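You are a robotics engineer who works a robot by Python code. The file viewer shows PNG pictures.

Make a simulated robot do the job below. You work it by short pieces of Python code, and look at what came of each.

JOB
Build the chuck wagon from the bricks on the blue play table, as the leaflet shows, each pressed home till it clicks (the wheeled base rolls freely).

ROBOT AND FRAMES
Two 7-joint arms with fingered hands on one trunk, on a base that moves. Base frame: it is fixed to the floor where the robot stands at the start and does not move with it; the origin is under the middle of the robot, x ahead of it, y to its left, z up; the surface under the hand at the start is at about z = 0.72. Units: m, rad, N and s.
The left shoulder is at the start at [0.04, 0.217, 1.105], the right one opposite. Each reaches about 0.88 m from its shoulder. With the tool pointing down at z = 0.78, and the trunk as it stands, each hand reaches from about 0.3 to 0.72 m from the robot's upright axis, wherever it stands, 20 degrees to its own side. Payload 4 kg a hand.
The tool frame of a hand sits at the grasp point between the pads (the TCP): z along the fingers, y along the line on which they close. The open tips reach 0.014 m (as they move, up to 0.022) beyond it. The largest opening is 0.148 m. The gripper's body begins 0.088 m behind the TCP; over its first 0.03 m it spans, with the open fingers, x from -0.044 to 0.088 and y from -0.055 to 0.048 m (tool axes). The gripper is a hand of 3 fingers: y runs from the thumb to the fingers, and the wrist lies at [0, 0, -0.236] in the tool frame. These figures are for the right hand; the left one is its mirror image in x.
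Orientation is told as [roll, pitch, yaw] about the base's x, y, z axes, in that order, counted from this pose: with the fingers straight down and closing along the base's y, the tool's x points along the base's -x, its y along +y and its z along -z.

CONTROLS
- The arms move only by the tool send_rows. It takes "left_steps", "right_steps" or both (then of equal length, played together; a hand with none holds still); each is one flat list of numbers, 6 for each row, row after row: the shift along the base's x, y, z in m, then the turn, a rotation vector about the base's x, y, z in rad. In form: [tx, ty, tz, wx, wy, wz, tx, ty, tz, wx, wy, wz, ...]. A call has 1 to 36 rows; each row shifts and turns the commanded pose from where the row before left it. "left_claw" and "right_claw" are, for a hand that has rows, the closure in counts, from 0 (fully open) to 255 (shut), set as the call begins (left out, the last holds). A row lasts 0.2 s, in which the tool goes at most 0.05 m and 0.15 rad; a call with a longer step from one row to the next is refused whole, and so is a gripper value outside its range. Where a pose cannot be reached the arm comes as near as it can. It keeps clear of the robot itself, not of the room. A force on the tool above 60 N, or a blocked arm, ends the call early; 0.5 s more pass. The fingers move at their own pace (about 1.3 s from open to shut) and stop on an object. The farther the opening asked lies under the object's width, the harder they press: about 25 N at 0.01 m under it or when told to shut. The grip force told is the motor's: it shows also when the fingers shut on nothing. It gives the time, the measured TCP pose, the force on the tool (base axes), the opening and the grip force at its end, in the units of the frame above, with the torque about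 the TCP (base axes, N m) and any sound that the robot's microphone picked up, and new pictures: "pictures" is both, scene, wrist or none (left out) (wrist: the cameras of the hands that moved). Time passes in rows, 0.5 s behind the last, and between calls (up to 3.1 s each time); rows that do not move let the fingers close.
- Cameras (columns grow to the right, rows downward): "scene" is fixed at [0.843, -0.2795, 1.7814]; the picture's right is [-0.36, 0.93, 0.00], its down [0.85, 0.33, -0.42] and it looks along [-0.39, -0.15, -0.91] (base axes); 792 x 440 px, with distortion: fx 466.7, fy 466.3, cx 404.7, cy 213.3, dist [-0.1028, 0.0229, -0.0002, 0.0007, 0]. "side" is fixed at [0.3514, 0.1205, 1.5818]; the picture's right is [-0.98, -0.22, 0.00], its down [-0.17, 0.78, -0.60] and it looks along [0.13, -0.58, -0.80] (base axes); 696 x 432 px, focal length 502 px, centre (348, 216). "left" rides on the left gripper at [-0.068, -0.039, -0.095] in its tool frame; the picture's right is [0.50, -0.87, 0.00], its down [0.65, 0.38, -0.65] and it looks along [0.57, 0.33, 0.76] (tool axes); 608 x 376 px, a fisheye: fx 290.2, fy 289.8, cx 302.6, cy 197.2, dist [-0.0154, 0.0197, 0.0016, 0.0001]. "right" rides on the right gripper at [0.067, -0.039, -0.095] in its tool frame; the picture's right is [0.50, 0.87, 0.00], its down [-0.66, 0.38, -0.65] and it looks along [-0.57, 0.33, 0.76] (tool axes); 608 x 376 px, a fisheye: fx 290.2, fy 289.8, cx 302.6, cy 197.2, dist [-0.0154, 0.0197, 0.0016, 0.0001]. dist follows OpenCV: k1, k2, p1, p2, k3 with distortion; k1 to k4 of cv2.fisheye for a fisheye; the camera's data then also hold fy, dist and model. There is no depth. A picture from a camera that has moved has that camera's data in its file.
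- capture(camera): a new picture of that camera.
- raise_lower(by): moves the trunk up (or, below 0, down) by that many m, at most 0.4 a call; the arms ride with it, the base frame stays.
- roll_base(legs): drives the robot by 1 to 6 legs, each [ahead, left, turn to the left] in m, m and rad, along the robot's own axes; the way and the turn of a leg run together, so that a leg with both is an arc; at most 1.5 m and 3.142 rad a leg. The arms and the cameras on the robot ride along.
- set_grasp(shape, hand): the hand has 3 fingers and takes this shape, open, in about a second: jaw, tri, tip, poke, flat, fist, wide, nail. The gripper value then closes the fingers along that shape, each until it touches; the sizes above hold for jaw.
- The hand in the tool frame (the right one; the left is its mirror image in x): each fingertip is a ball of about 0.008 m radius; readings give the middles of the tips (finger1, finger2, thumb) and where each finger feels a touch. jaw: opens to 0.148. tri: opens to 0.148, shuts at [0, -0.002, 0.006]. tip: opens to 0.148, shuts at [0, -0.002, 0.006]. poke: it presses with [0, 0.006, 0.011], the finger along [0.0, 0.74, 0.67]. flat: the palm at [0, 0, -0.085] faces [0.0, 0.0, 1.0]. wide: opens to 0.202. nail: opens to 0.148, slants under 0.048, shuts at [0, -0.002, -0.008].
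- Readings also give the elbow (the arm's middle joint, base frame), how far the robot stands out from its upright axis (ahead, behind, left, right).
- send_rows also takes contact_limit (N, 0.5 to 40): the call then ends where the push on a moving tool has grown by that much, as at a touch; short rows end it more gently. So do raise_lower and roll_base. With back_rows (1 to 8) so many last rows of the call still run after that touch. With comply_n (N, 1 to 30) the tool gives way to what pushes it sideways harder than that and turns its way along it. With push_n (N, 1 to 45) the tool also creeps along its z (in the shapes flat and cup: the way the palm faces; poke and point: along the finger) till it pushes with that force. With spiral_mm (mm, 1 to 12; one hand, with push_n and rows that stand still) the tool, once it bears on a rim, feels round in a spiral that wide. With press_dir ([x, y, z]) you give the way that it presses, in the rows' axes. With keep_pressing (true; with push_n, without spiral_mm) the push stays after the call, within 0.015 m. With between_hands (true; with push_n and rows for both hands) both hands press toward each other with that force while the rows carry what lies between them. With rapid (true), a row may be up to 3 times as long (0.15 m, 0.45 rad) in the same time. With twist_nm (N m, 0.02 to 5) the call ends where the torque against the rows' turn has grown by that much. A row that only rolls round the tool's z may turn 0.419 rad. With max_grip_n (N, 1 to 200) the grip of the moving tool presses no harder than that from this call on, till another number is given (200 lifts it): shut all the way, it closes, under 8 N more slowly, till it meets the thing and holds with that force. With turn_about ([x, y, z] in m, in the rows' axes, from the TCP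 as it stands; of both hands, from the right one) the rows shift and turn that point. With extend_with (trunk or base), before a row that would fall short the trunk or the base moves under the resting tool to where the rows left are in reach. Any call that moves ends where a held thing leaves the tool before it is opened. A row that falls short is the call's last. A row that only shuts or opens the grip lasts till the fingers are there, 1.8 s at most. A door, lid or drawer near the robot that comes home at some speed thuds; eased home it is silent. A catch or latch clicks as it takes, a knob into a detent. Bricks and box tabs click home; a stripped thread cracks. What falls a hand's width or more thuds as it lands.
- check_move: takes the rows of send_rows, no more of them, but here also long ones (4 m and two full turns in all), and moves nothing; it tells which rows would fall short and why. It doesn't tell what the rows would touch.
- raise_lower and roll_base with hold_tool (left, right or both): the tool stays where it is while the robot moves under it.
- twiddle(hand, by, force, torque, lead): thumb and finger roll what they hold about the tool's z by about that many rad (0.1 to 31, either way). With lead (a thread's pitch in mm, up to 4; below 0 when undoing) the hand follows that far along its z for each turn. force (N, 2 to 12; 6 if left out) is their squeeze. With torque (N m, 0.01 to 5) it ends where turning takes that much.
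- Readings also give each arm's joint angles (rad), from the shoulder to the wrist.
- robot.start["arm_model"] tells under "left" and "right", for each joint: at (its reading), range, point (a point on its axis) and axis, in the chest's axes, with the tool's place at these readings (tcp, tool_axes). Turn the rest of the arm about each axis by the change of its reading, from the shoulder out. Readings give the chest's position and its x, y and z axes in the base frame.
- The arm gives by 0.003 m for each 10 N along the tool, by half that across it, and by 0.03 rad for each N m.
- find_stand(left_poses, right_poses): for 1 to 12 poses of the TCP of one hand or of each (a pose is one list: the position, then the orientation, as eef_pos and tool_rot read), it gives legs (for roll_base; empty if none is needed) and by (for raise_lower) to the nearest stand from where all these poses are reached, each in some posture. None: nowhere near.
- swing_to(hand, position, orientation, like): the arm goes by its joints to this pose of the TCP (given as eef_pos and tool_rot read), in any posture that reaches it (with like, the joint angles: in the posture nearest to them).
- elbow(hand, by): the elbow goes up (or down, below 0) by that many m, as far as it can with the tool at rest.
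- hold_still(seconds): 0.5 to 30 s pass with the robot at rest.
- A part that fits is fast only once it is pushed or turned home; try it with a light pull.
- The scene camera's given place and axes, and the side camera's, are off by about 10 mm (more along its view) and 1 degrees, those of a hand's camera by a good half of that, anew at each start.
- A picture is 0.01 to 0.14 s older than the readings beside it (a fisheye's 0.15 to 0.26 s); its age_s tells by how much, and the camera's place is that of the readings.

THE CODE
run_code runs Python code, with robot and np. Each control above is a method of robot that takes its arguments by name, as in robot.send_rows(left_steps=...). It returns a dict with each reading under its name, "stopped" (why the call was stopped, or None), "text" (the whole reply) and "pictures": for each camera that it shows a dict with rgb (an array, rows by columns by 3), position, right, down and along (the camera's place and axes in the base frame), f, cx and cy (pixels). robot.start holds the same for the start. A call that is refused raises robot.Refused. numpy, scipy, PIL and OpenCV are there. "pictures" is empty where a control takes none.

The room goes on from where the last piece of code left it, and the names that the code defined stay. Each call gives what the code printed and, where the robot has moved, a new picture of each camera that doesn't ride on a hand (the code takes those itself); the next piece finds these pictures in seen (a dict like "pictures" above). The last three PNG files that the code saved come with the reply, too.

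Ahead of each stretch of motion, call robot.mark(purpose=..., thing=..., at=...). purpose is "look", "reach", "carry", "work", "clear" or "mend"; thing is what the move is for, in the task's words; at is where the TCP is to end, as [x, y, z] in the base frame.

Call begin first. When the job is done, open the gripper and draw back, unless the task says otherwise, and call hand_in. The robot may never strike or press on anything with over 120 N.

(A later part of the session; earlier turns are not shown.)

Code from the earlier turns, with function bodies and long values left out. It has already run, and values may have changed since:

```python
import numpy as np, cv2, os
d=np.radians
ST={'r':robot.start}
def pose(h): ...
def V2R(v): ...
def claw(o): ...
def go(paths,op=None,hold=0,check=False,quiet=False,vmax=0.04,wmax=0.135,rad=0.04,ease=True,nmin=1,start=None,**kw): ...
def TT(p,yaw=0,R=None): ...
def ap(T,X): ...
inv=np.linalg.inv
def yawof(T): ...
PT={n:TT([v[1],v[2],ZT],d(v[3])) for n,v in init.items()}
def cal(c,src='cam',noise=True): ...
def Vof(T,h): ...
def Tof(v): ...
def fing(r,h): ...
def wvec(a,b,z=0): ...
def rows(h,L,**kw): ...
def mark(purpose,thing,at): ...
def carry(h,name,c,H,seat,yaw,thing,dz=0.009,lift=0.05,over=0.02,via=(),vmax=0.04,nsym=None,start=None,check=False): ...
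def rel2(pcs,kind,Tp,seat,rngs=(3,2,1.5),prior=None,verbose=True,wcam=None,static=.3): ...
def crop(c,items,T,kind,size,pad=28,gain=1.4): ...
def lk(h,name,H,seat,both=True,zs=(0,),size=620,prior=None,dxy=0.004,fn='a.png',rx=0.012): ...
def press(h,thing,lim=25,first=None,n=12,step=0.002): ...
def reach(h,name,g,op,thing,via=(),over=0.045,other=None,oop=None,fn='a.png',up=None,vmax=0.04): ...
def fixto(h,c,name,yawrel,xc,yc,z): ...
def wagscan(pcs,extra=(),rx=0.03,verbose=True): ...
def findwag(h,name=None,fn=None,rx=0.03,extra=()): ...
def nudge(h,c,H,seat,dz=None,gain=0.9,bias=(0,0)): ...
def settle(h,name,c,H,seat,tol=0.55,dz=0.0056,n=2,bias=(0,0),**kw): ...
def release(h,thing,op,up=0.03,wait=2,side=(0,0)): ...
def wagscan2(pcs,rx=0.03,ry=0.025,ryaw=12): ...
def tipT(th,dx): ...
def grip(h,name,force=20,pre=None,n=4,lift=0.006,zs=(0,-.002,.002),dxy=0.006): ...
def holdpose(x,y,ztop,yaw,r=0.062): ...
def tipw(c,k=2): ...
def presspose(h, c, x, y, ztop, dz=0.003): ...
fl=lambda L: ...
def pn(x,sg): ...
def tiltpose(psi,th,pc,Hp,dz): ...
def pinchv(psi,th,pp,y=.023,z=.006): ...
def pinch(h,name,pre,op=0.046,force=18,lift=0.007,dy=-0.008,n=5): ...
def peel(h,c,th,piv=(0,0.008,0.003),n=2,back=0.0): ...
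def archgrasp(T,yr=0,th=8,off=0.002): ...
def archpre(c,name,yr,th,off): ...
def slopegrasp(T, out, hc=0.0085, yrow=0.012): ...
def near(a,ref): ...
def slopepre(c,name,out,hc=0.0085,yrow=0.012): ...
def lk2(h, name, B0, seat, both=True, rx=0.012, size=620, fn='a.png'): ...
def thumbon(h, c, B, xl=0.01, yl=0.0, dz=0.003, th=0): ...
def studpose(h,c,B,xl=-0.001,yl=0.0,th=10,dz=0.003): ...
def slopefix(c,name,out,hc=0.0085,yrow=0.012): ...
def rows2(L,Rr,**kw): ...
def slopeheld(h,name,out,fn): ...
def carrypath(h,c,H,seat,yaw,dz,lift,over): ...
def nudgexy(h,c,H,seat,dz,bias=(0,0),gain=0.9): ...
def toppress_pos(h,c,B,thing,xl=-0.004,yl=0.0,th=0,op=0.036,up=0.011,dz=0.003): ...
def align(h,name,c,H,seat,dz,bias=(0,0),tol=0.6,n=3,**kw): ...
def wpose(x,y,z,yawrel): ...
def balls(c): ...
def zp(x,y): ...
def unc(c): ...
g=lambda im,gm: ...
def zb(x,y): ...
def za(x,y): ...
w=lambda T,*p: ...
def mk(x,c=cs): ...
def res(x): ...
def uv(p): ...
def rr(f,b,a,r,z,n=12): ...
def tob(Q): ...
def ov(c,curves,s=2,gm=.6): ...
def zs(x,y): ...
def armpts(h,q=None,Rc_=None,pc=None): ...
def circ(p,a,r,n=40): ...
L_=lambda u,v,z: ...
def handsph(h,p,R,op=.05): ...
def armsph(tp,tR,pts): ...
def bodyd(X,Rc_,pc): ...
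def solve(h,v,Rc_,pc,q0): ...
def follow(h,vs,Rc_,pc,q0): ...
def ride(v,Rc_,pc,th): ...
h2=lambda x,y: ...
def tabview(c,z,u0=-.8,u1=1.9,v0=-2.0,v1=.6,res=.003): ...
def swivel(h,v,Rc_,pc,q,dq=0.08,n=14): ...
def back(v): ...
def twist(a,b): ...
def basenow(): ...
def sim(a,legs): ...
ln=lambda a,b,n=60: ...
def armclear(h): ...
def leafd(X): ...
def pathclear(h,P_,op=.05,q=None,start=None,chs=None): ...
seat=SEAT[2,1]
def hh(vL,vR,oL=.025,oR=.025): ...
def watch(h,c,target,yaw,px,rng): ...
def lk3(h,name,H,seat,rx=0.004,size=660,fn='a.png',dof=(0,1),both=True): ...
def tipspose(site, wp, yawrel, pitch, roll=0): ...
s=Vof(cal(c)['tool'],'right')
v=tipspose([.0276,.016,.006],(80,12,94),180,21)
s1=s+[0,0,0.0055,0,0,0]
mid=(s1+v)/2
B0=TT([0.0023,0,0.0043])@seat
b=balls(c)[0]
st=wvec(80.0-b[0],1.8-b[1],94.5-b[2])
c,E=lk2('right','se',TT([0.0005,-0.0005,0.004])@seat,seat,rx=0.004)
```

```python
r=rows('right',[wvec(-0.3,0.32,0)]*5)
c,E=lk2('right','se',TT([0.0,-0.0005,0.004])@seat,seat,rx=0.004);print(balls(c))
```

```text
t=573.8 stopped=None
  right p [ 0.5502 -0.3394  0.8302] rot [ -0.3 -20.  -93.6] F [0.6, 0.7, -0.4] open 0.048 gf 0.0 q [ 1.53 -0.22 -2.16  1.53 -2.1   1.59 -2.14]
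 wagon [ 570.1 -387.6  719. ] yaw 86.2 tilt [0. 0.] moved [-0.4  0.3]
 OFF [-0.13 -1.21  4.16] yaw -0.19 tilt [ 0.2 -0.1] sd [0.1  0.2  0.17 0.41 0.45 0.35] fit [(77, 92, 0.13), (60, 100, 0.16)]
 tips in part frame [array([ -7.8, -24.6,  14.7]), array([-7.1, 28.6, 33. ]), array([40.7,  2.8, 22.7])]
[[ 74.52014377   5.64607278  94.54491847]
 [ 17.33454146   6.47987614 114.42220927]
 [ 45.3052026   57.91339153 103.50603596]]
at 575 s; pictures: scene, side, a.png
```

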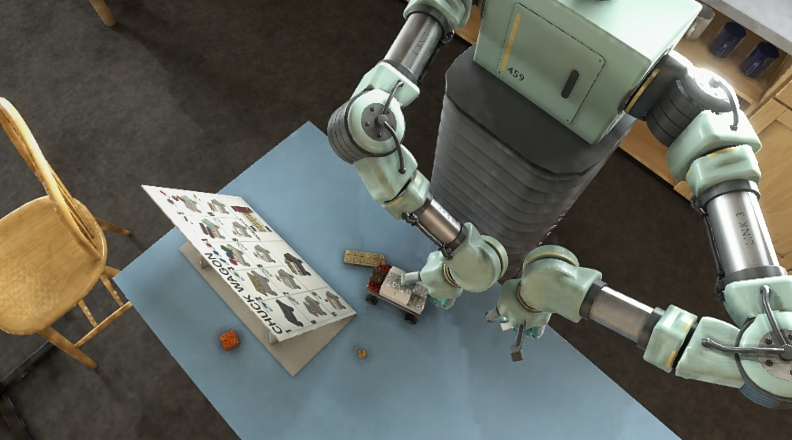

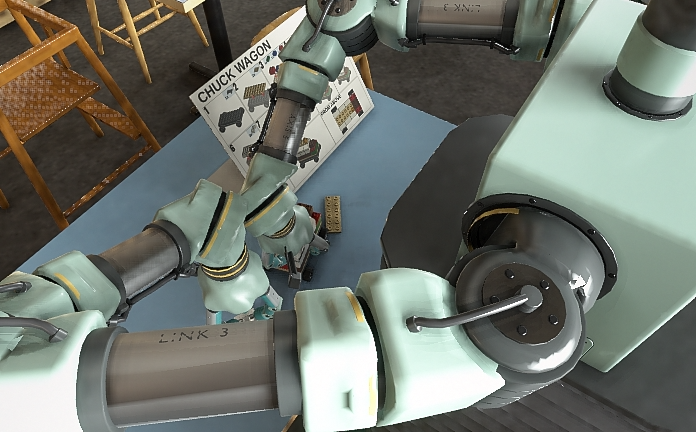

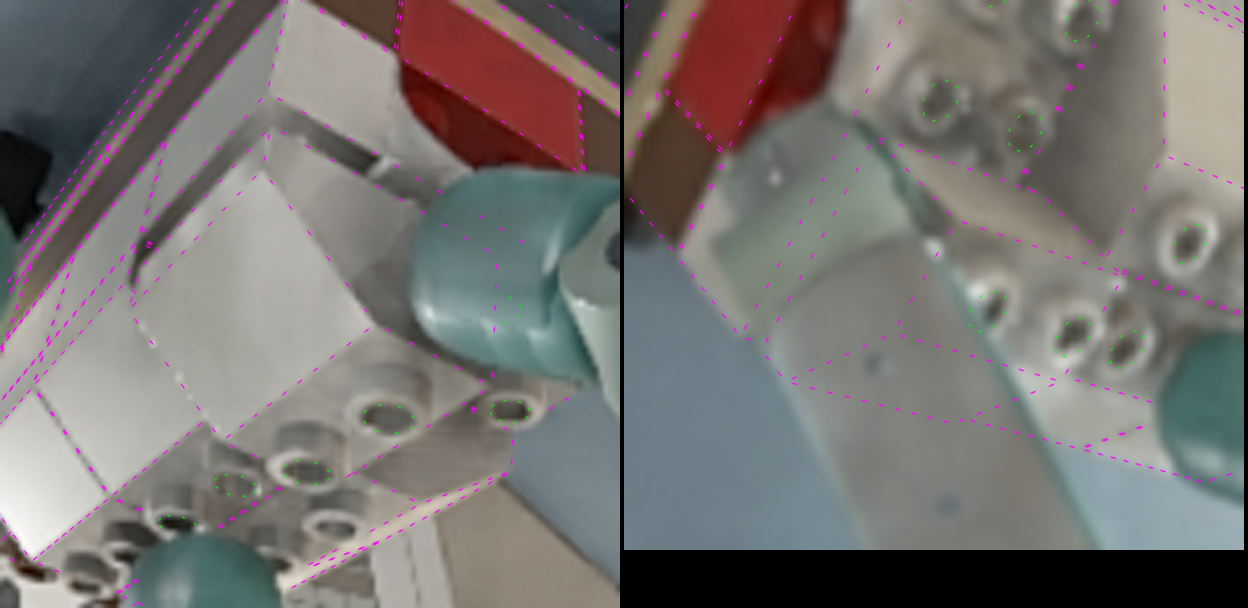

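```python
s=Vof(cal(c)['tool'],'right');o=c['off']
v=tipspose([0,.0050,.0065],(48+o[0]-2,16+o[1]-5.5,104.2+10.5+2.5),180,0)
mark('work','white slope',v)
m1=s+np.r_[wvec(2.5,0,3),0,0,0];m2=tipspose([0,.016,.0065],(50,9,122),180,3)
r=go({'right':[m1,m2]},start={'right':s},nmin=5,vmax=0.012,rad=0.004)
r=go({'right':[v]},start={'right':m2},op={'right':0},nmin=3,hold=1,max_grip_n=15)
c,E=lk2('right','se',E,seat,rx=0.004);print(balls(c))
```

```text
t=576.3 stopped=None
  right p [ 0.548  -0.3365  0.8492] rot [  0.2  -3.1 -93.4] F [-0.5, -0.5, 1.2] open 0.048 gf 0.0 q [ 1.52  0.01 -2.02  1.72 -2.11  1.4  -2.09]
   miss mm [-0.4 -0.8  1.7] deg [ 0.32 -0.11 -0.24]
t=577.8 stopped=None
  right p [ 0.5584 -0.3424  0.8442] rot [ -0.1   0.1 -93.4] F [0.0, -0.3, 0.0] open 0.0092 gf 0.0 q [ 1.5   0.06 -2.    1.7  -2.09  1.35 -2.15]
   miss mm [-0.4 -1.5  1.5] deg [0.37 0.12 0.11]
 wagon [ 570.8 -388.2  719. ] yaw 86.4 tilt [0. 0.] moved [-0.6 -0.8]
 OFF [-0.23 -1.2   4.08] yaw -0.59 tilt [ 0.3 -0.6] sd [0.11 0.18 0.26 0.61 0.54 0.38] fit [(60, 72, 0.12), (72, 88, 0.1)]
 tips in part frame [array([ -7.1, -12.5,  38.6]), array([-6.6, 15.1, 38. ]), array([11.8,  2.6, 38.2])]
[[ 62.63722017   5.9470913  119.02992967]
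 [ 30.6646712    6.65886037 118.62689168]
 [ 45.46331638  28.76213494 118.87808593]]
at 579 s; pictures: scene, side, a.png
```

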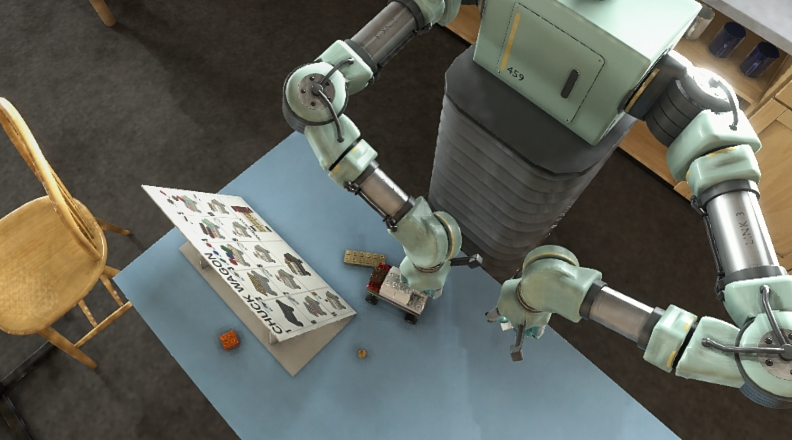

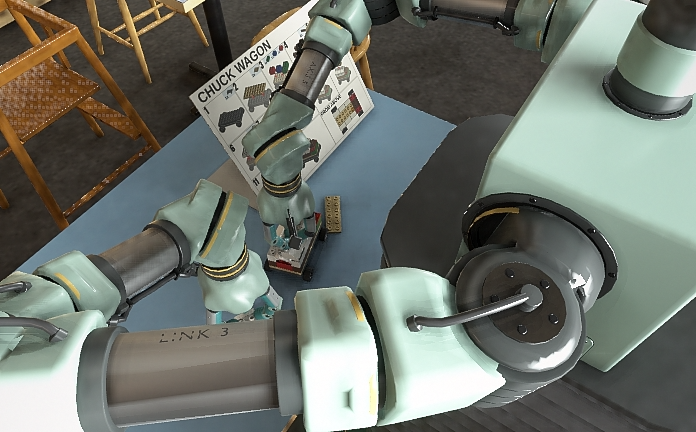

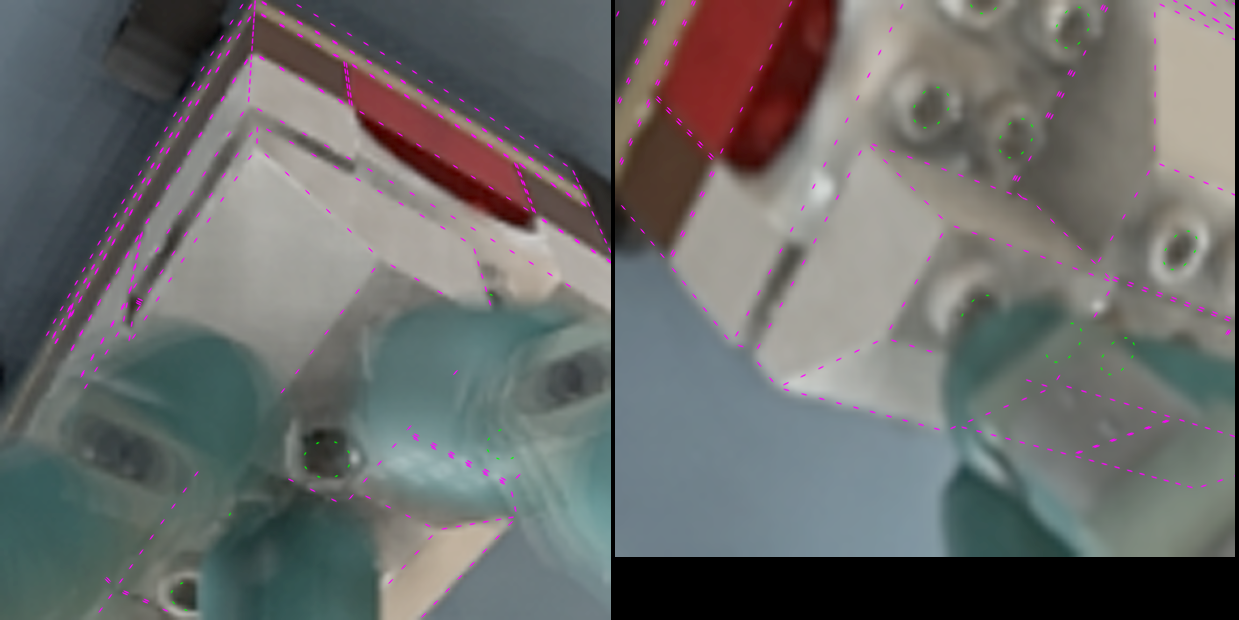

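```python
c,E=lk2('right','se',E,seat,rx=0.004);print(balls(c),ST['r']['right_opening'],ST['r']['right_gripper_force'],c['tips'])
```

```text
wagon [ 570.8 -388.1  719. ] yaw 86.4 tilt [0. 0.] moved [0.1 0. ]
 OFF [-0.25 -1.17  3.75] yaw -0.33 tilt [ 0.1 -0.8] sd [0.11 0.16 0.25 0.58 0.52 0.41] fit [(48, 70, 0.11), (82, 95, 0.13)]
 tips in part frame [array([ -7.1, -12.7,  38.7]), array([-6.5, 15. , 38.3]), array([11.9,  2.4, 38.3])]
[[ 62.60247825   5.89018067 118.80737986]
 [ 30.62924377   6.59456616 118.44812934]
 [ 45.42298446  28.70122159 118.69054759]] 0.0092 0.0 [[ 0.015   0.0081  0.0054]
 [-0.0126  0.0072  0.0057]
 [ 0.0001 -0.0111  0.0055]]
at 582 s; pictures: a.png
```

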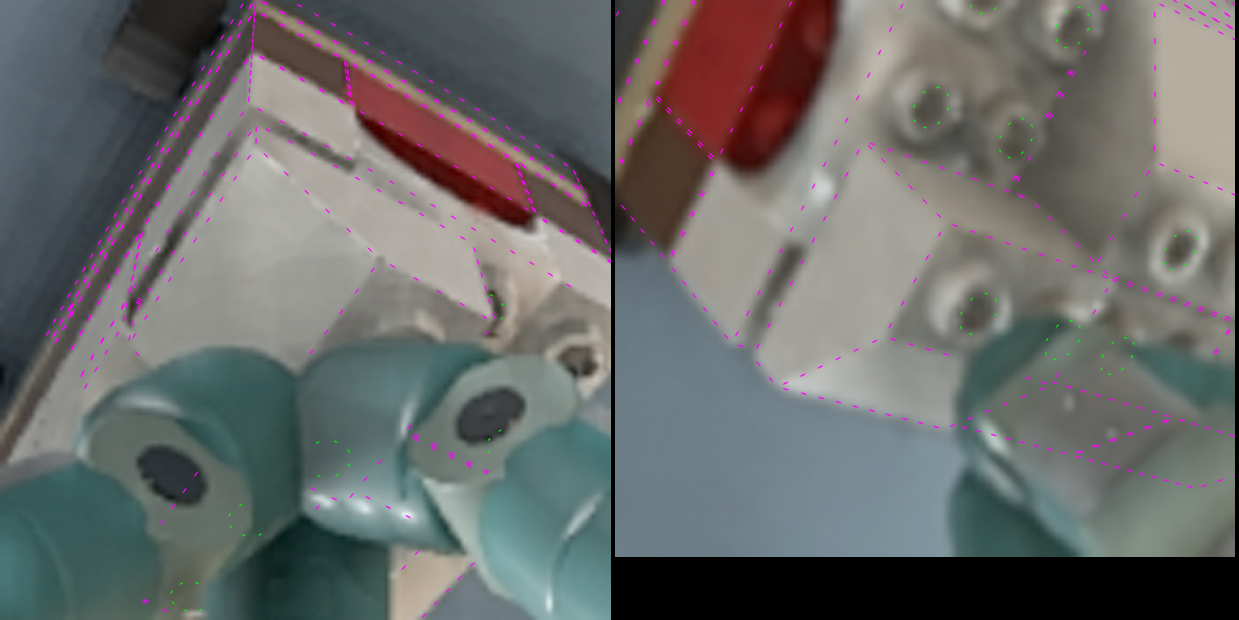

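```python
r=rows('right',[wvec(0,-1.3,-2.0),wvec(0,-0.4,-1.5),wvec(0,0,-1.2),wvec(0,0,-1.0),wvec(0,0,-0.6)],contact_limit=9);fing(r,'right')
if not r['stopped']:
    r=rows('right',[wvec(0,0.4,-0.25)]*5,contact_limit=12);fing(r,'right')
c,E=lk2('right','se',TT([0,-0.0005,0.0035])@seat,seat,rx=0.004);print(balls(c))
```

```text
t=584.9 stopped=None
  right p [ 0.561  -0.3411  0.8393] rot [ -0.1   0.1 -93.4] F [0.8, -0.6, 2.6] open 0.0 gf 15.3 q [ 1.49  0.05 -2.01  1.68 -2.09  1.34 -2.15]
{'right_fingertips': [[0.006, 0.0042, 0.0064], [-0.005, 0.0043, 0.006], [-0.0002, -0.0048, 0.006]]}
t=586.4 stopped=None
  right p [ 0.5605 -0.3412  0.839 ] rot [  0.1   0.2 -93.4] F [0.8, 1.5, 5.7] open 0.0 gf 14.6 q [ 1.49  0.06 -2.01  1.68 -2.09  1.34 -2.15]
{'right_fingertips': [[0.006, 0.0042, 0.0064], [-0.005, 0.0043, 0.006], [-0.0002, -0.0048, 0.006]]}
 wagon [ 570.7 -386.4  719. ] yaw 86.3 tilt [0. 0.] moved [1.7 0.2]
 OFF [-0.16 -1.24  4.36] yaw -0.67 tilt [-0.1 -0.2] sd [0.11 0.17 0.25 0.58 0.53 0.4 ] fit [(57, 66, 0.11), (70, 89, 0.11)]
 tips in part frame [array([-5. , -2.6, 32.6]), array([-5.3,  8.4, 33. ]), array([ 3.9,  3.7, 32.9])]
[[ 52.40577441   8.14362126 113.44950171]
 [ 37.46286931   7.76909064 113.80539977]
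 [ 43.98423237  21.03167662 113.79238268]]
at 587 s; pictures: scene, side, a.png
```

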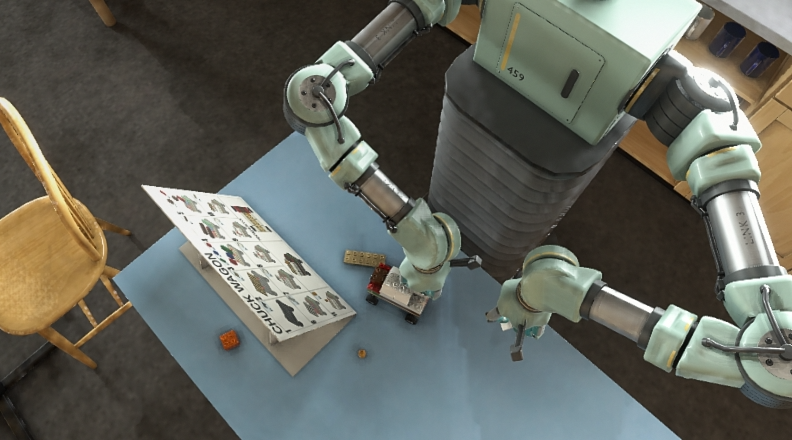

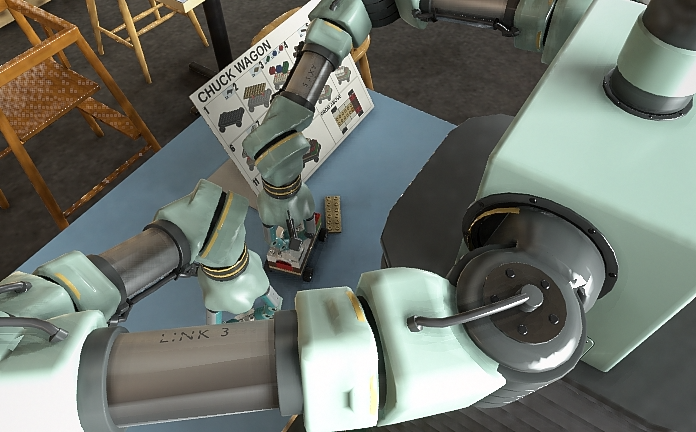

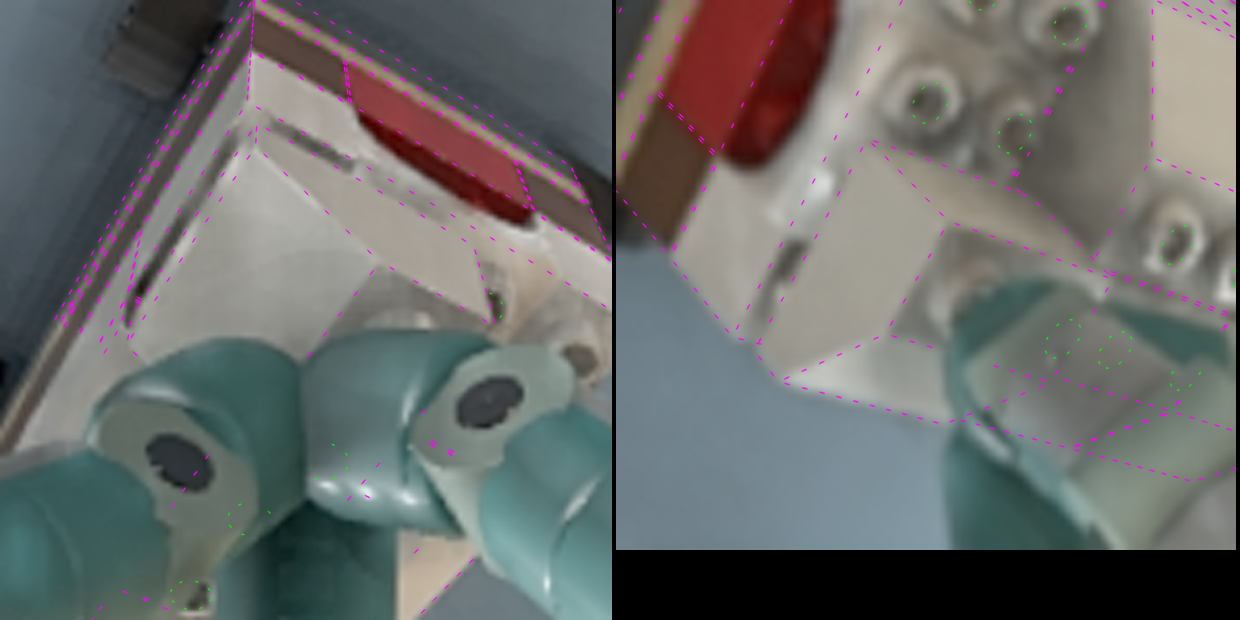

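```python
r=rows('right',[wvec(0,0.5,0)]*5);fing(r,'right')
c,E=lk2('right','se',TT([0,-0.0005,0.0035])@seat,seat,rx=0.004);print(balls(c))
```

```text
t=590.7 stopped=None
  right p [ 0.5581 -0.3402  0.8391] rot [  0.2   0.3 -93.4] F [2.5, -0.4, 6.4] open 0.0 gf 14.9 q [ 1.49  0.06 -2.01  1.7  -2.1   1.34 -2.14]
{'right_fingertips': [[0.0075, 0.0038, 0.0062], [-0.0036, 0.0054, 0.0063], [-0.0002, -0.0048, 0.006]]}
 wagon [ 570.4 -386.3  719. ] yaw 86.3 tilt [0. 0.] moved [0.2 0.3]
 OFF [-0.11 -1.12  4.14] yaw -0.55 tilt [-0.4  0. ] sd [0.11 0.18 0.27 0.59 0.54 0.37] fit [(51, 64, 0.12), (72, 91, 0.1)]
 tips in part frame [array([-2.7, -4.3, 32.9]), array([-4.4,  6.7, 32.8]), array([ 5.8,  3.5, 33.1])]
[[ 54.19102225  11.06645374 113.58024714]
 [ 39.48542127   8.45404508 113.44028817]
 [ 44.1051673   23.2527628  113.68806326]]
at 592 s; pictures: scene, side, a.png
```

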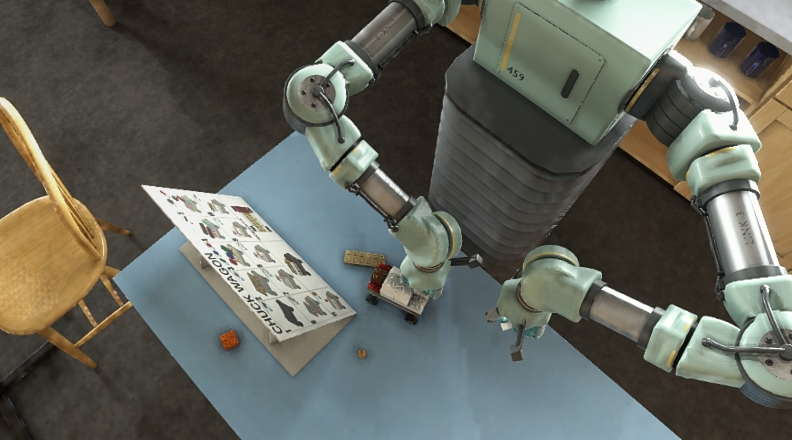

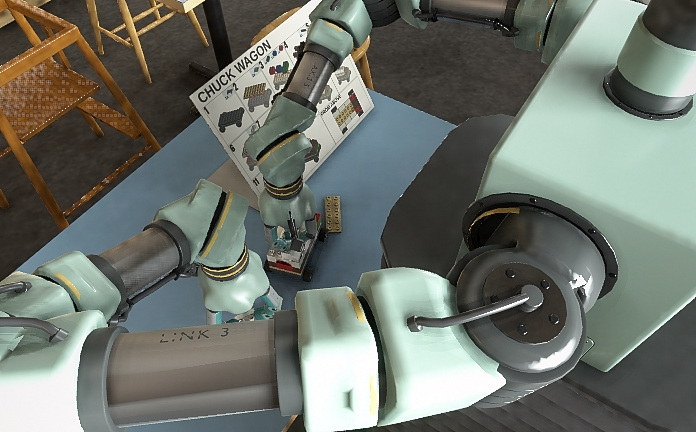

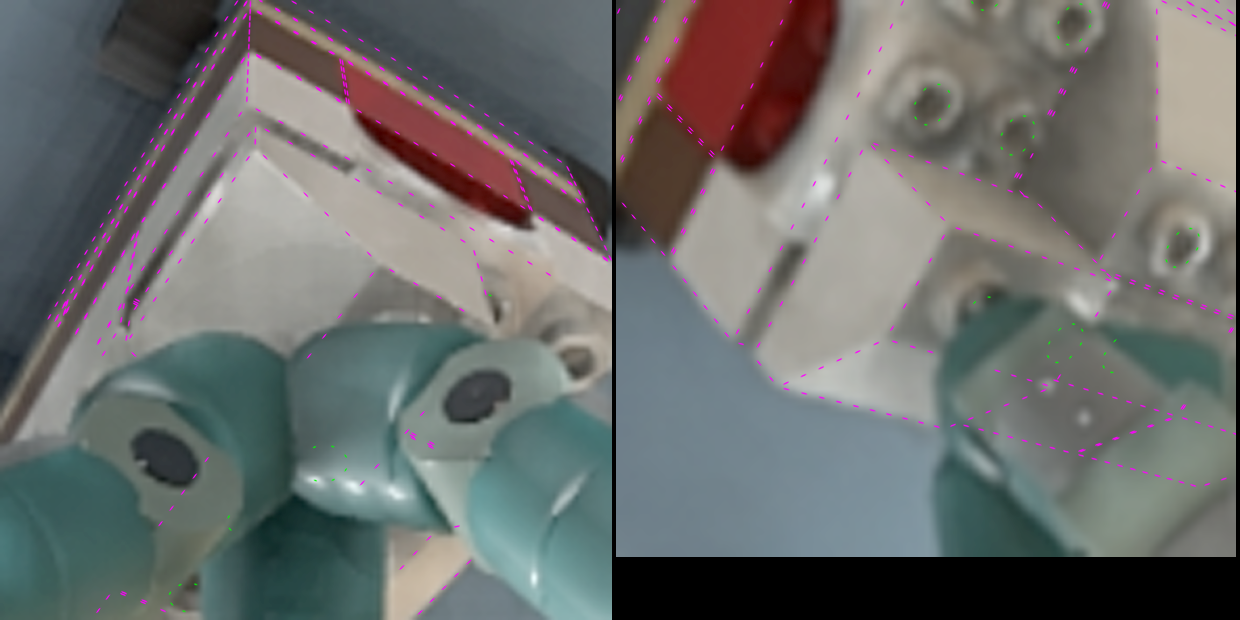

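```python
r=rows('right',[wvec(0,0,0.33)]*4+[[0,0,0]]*2);fing(r,'right')
c,E=lk2('right','se',TT([0,-0.0005,0.0035])@seat,seat,rx=0.004);print(balls(c))
```

```text
t=595.0 stopped=None
  right p [ 0.5577 -0.3406  0.8391] rot [  0.2   0.2 -93.5] F [1.1, -0.2, 6.5] open 0.0 gf 14.7 q [ 1.49  0.06 -2.01  1.7  -2.1   1.34 -2.14]
{'right_fingertips': [[0.0055, 0.004, 0.0061], [-0.0046, 0.0036, 0.0054], [-0.0002, -0.0048, 0.006]]}
 wagon [ 570.3 -386.8  719. ] yaw 86.4 tilt [0. 0.] moved [-0.5  0.1]
 OFF [-0.18 -1.01  4.09] yaw -0.79 tilt [-0.1  0.2] sd [0.11 0.16 0.26 0.58 0.53 0.35] fit [(57, 72, 0.12), (77, 90, 0.09)]
 tips in part frame [array([-2.8, -2.3, 32.9]), array([-2.6,  7.8, 33.6]), array([ 5.9,  3.6, 33. ])]
[[ 52.03759129  10.7660862  113.55136283]
 [ 37.94392278  11.05545217 114.20598867]
 [ 44.17199532  23.51032907 113.56388332]]
at 596 s; pictures: scene, side, a.png
```

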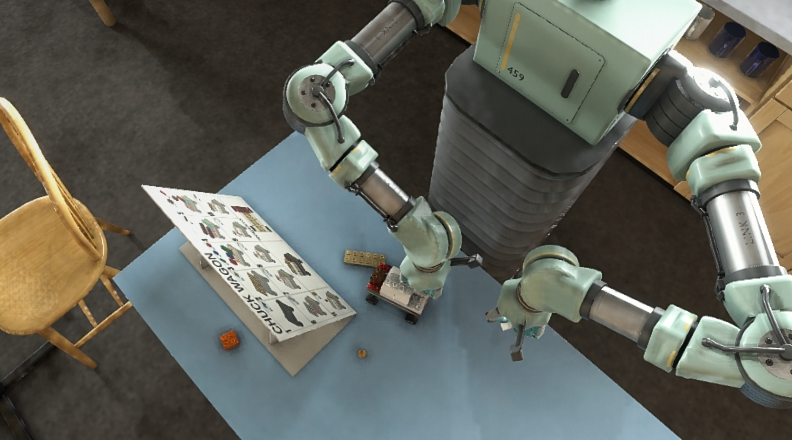

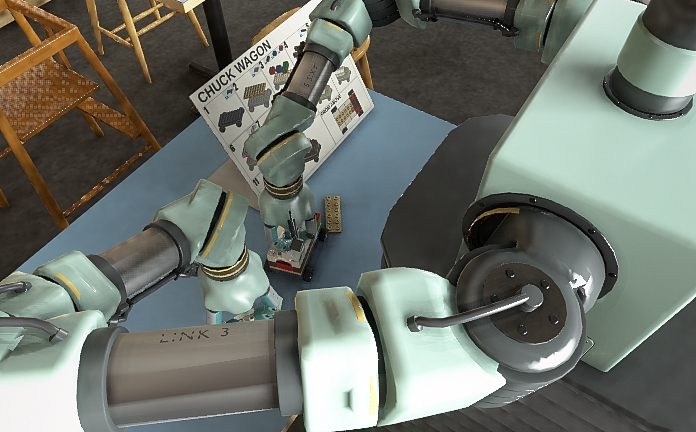

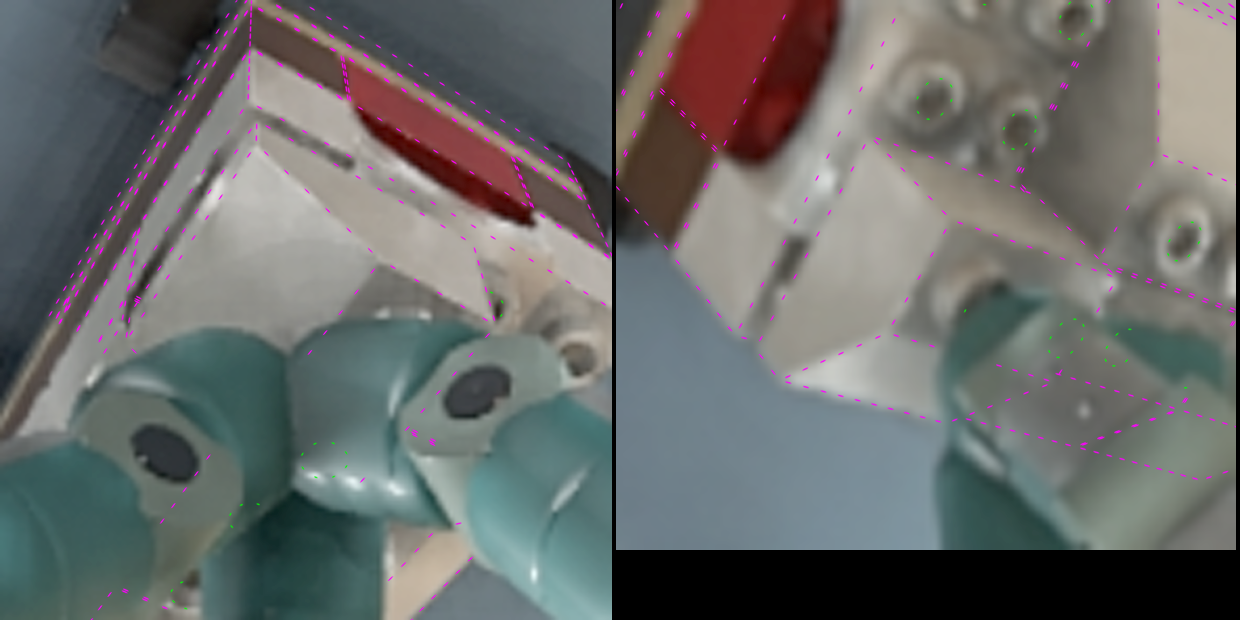

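```python
s=Vof(cal(c)['tool'],'right')
v=tipspose([.0298,.0173,.006],(53,-15.0,94.5),180,21)
print([np.round(np.ravel(ap(inv(PT['wagon'])@Tof(v),np.array(t)))*1e3,1) for t in([.0298,.0173,.006],[-.0298,.0173,.006],[0,-.0345,.006])])
mark('mend','white slope',v)
r=rows('right',[wvec(0,-0.8,2),wvec(0,-0.8,2.5),wvec(0,0,4)])
s1=s+np.r_[wvec(0,0,6.5),0,0,0]
m=tipspose([.0298,.0173,.006],(60,-16.5,113),180,9)
r=go({'right':[m,v]},start={'right':s1},op={'right':0.048},nmin=6,vmax=0.01,rad=0.006)
c,E=lk2('right','se',E,seat,rx=0.004);print(balls(c))
```

```text
[array([ 53. , -15. ,  94.5]), array([ -2.6, -15. , 115.9]), array([ 25.2,  36.8, 105.2])]
t=597.3 stopped=None
  right p [ 0.558  -0.3408  0.8481] rot [ -0.1   0.2 -93.4] F [0.0, -0.3, -0.5] open 0.0 gf 15.0 q [ 1.5   0.06 -1.99  1.7  -2.1   1.37 -2.15]
t=599.1 stopped=None
  right p [ 0.5702 -0.3601  0.83  ] rot [ -0.1 -21.1 -94. ] F [0.5, -0.1, 0.4] open 0.0483 gf 0.1 q [ 1.54 -0.2  -2.18  1.47 -2.08  1.59 -2.21]
   miss mm [ 0.5 -0.8  0.2] deg [-0.36 -0.13  0.25]
 wagon [ 569.6 -387.2  719. ] yaw 86.2 tilt [0. 0.] moved [-0.5  0.7]
 OFF [ 1.52 -1.15  3.75] yaw -8.17 tilt [0. 0.] sd [0.09 0.18 0.17 0.42 0.42 0.33] fit [(86, 95, 0.12), (82, 95, 0.14)]
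 tips in part frame [array([-28. ,  -5.3,  15.8]), array([-35. ,  44.9,  35.4]), array([15.8, 26.6, 24.9])]
[[ 52.85431945 -14.8545865   95.24105294]
 [ -1.89633069 -14.61545343 116.46287302]
 [ 25.41778966  36.77067128 105.13127106]]
at 600 s; pictures: scene, side, a.png
```

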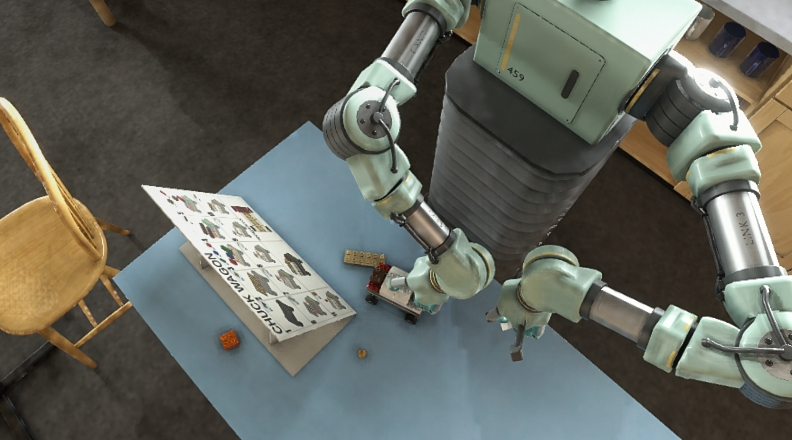

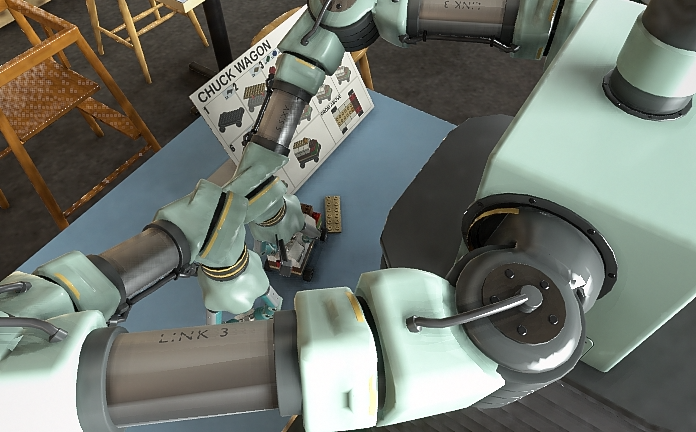

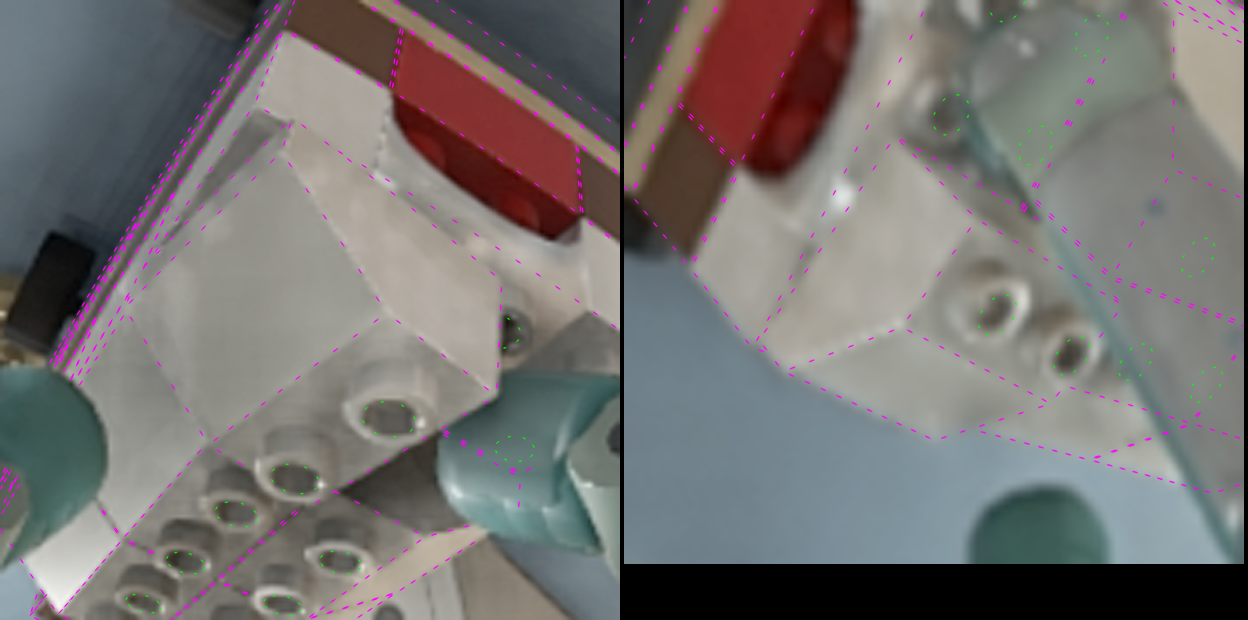

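```python
b=balls(c)[0];st=wvec(58.6-b[0],-14.9-b[1],0)
r=rows('right',[st*.4,st*.4,st*.2]+[wvec(0.43,0.53,0)]*6)
c,E=lk2('right','se',TT([0.0015,-0.0005,0.004])@seat@TT([0,0,0],d(-4)),seat,rx=0.004);print(balls(c))
```

```text
t=604.0 stopped=None
  right p [ 0.5688 -0.3515  0.8319] rot [ -0.1 -21.1 -94. ] F [-0.7, 0.1, -0.2] open 0.0483 gf 0.1 q [ 1.54 -0.22 -2.18  1.47 -2.08  1.59 -2.2 ]
 wagon [ 570. -387.  719.] yaw 86.3 tilt [0. 0.] moved [ 0.2 -0.4]
 OFF [ 1.75 -1.05  3.95] yaw -8.35 tilt [-0.3 -0.8] sd [0.12 0.2  0.19 0.43 0.49 0.4 ] fit [(78, 93, 0.11), (58, 100, 0.07)]
 tips in part frame [array([-24.3, -13.3,  15.4]), array([-31.1,  36.9,  35.2]), array([19.6, 18.6, 24.2])]
[[ 61.2724044  -12.51748846  94.69046732]
 [  6.51540538 -12.18757968 115.89468249]
 [ 34.03937366  39.15641298 104.88442478]]
at 605 s; pictures: scene, side, a.png
```

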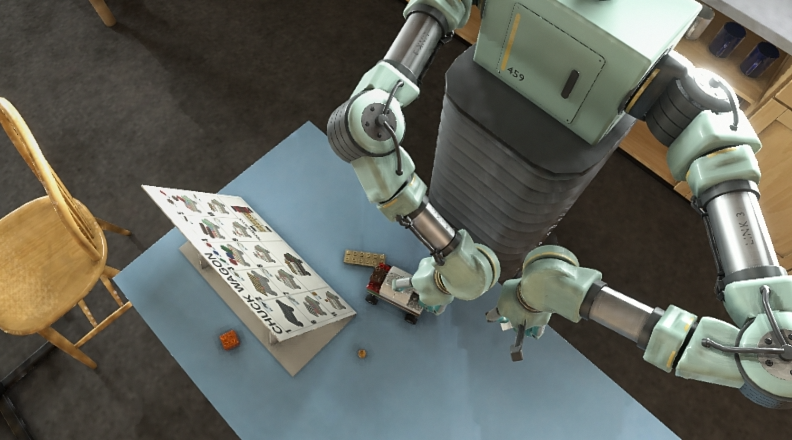

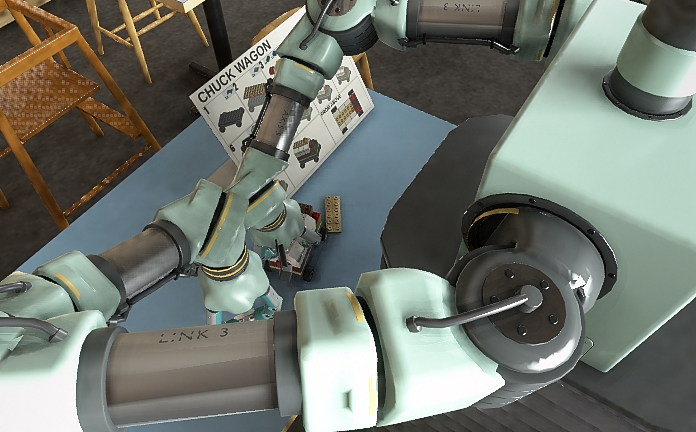

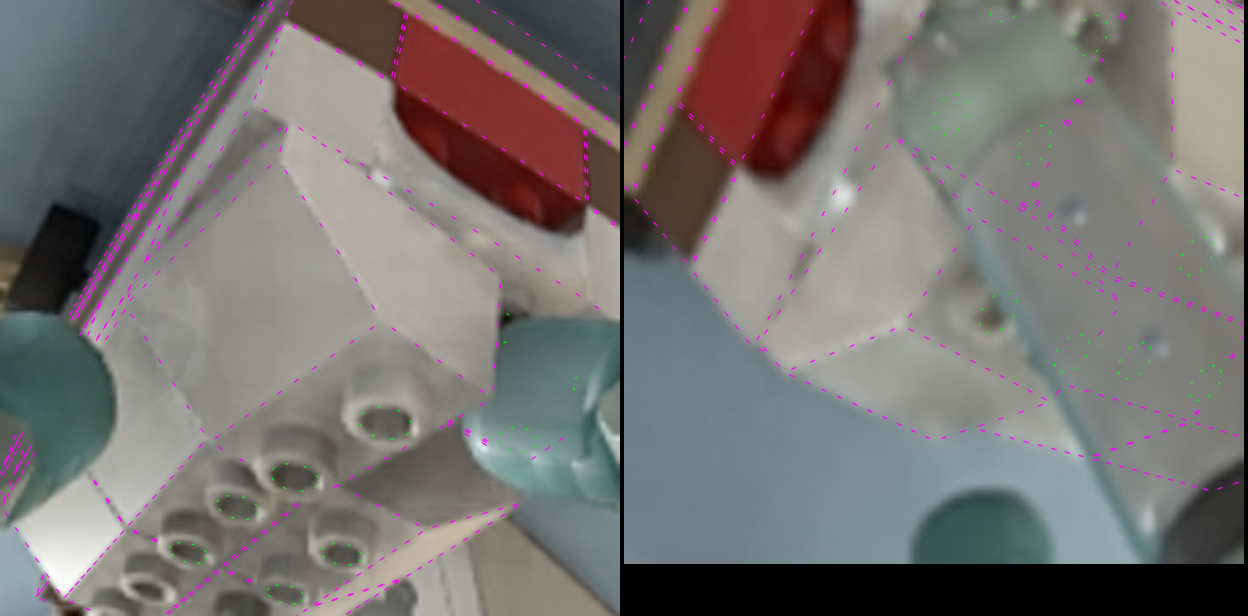

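```python
r=rows('right',[wvec(0.2,0.45,0)]*6)
c,E=lk2('right','se',TT([0.0015,-0.0003,0.004])@seat@TT([0,0,0],d(-4)),seat,rx=0.004);print(balls(c))
```

```text
t=608.8 stopped=None
  right p [ 0.5646 -0.3505  0.8317] rot [ -0.1 -21.1 -94. ] F [0.0, -0.1, -0.3] open 0.0483 gf 0.1 q [ 1.54 -0.22 -2.18  1.48 -2.08  1.59 -2.19]
 wagon [ 569.9 -387.3  719. ] yaw 86.4 tilt [0. 0.] moved [-0.3  0.1]
 OFF [ 1.49 -0.08  4.09] yaw -3.67 tilt [-0.1 -0.3] sd [0.1  0.19 0.18 0.44 0.44 0.42] fit [(80, 95, 0.13), (53, 100, 0.07)]
 tips in part frame [array([-23.4, -12.5,  15.6]), array([-26.2,  38.1,  35.4]), array([22.9, 15.7, 24.9])]
[[ 62.45338067  -9.60068467  95.3106234 ]
 [  7.69818983  -9.25684024 116.51928601]
 [ 35.26910326  42.08066025 105.59655909]]
at 610 s; pictures: scene, side, a.png
```

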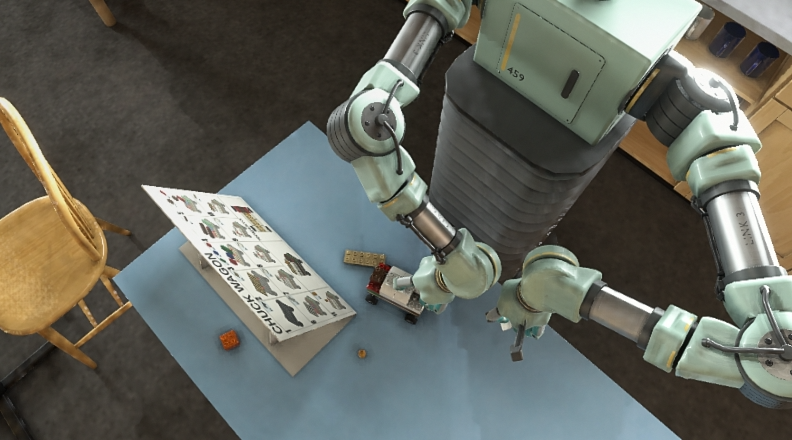

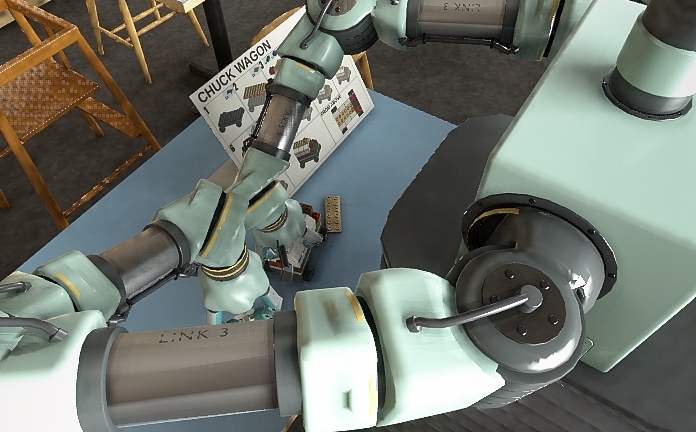

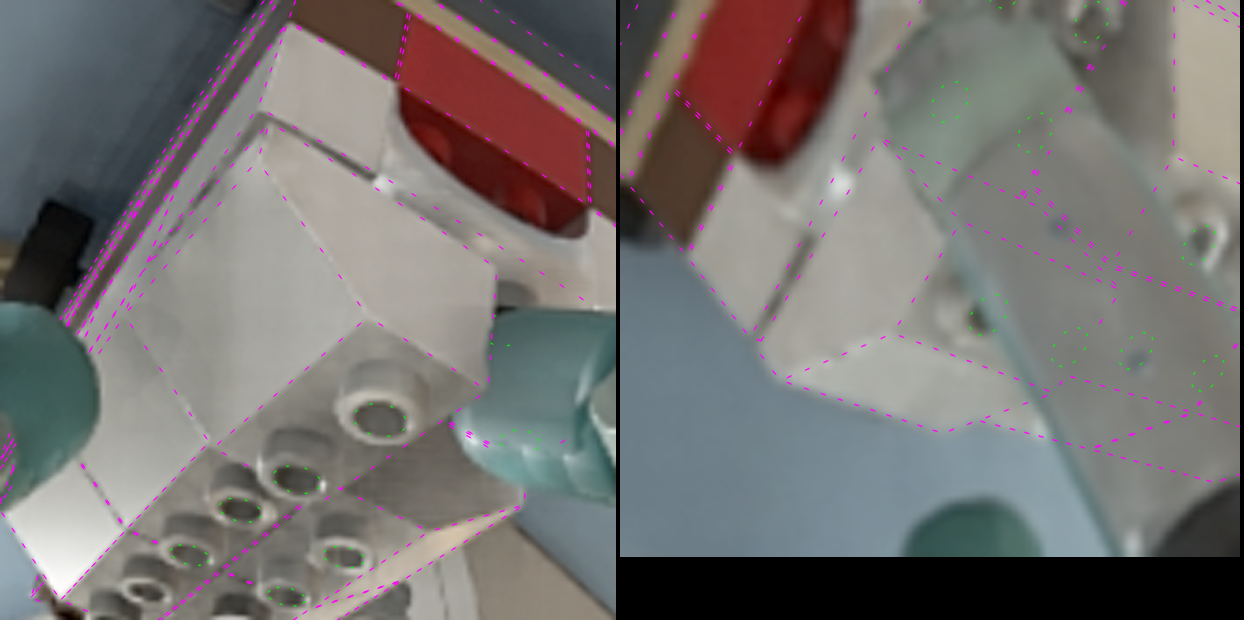

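```python
s=Vof(cal(c)['tool'],'right');t=tipw(c,0);print(t)
to=lambda x,y,z:s+np.r_[wvec(x-t[0],y-t[1],z-t[2]),0,0,0]
r=go({'right':[to(t[0]+2,t[1]-2.5,t[2]),to(78,-10,95),to(78,14,92),to(76.6,19.1,90.5)]},start={'right':s},vmax=0.012,rad=0.005,nmin=6)
c,E=lk2('right','se',E,seat,rx=0.004);print(tipw(c,0))
```

```text
[60.44976753 -8.32387231 96.08862379]
t=613.5 stopped=None
  right p [ 0.5393 -0.3326  0.8259] rot [ -0.1 -21.1 -94. ] F [-0.5, 0.3, -0.1] open 0.0483 gf 0.1 q [ 1.5  -0.23 -2.14  1.55 -2.16  1.66 -2.12]
   miss mm [ 1.1 -0.9  1.2] deg [-0.15 -0.07  0.01]
 wagon [ 569.9 -387.8  719. ] yaw 86.3 tilt [0. 0.] moved [-0.5 -0. ]
 OFF [1.51 0.08 4.04] yaw -3.63 tilt [ 0.7 -0. ] sd [0.12 0.22 0.16 0.4  0.47 0.4 ] fit [(77, 89, 0.11), (75, 100, 0.13)]
 tips in part frame [array([  4.3, -26.2,  11.3]), array([ 1.3, 24.6, 30.4]), array([50.4,  2.1, 20.3])]
[76.0987997  18.65667695 91.53071787]
at 615 s; pictures: scene, side, a.png
```

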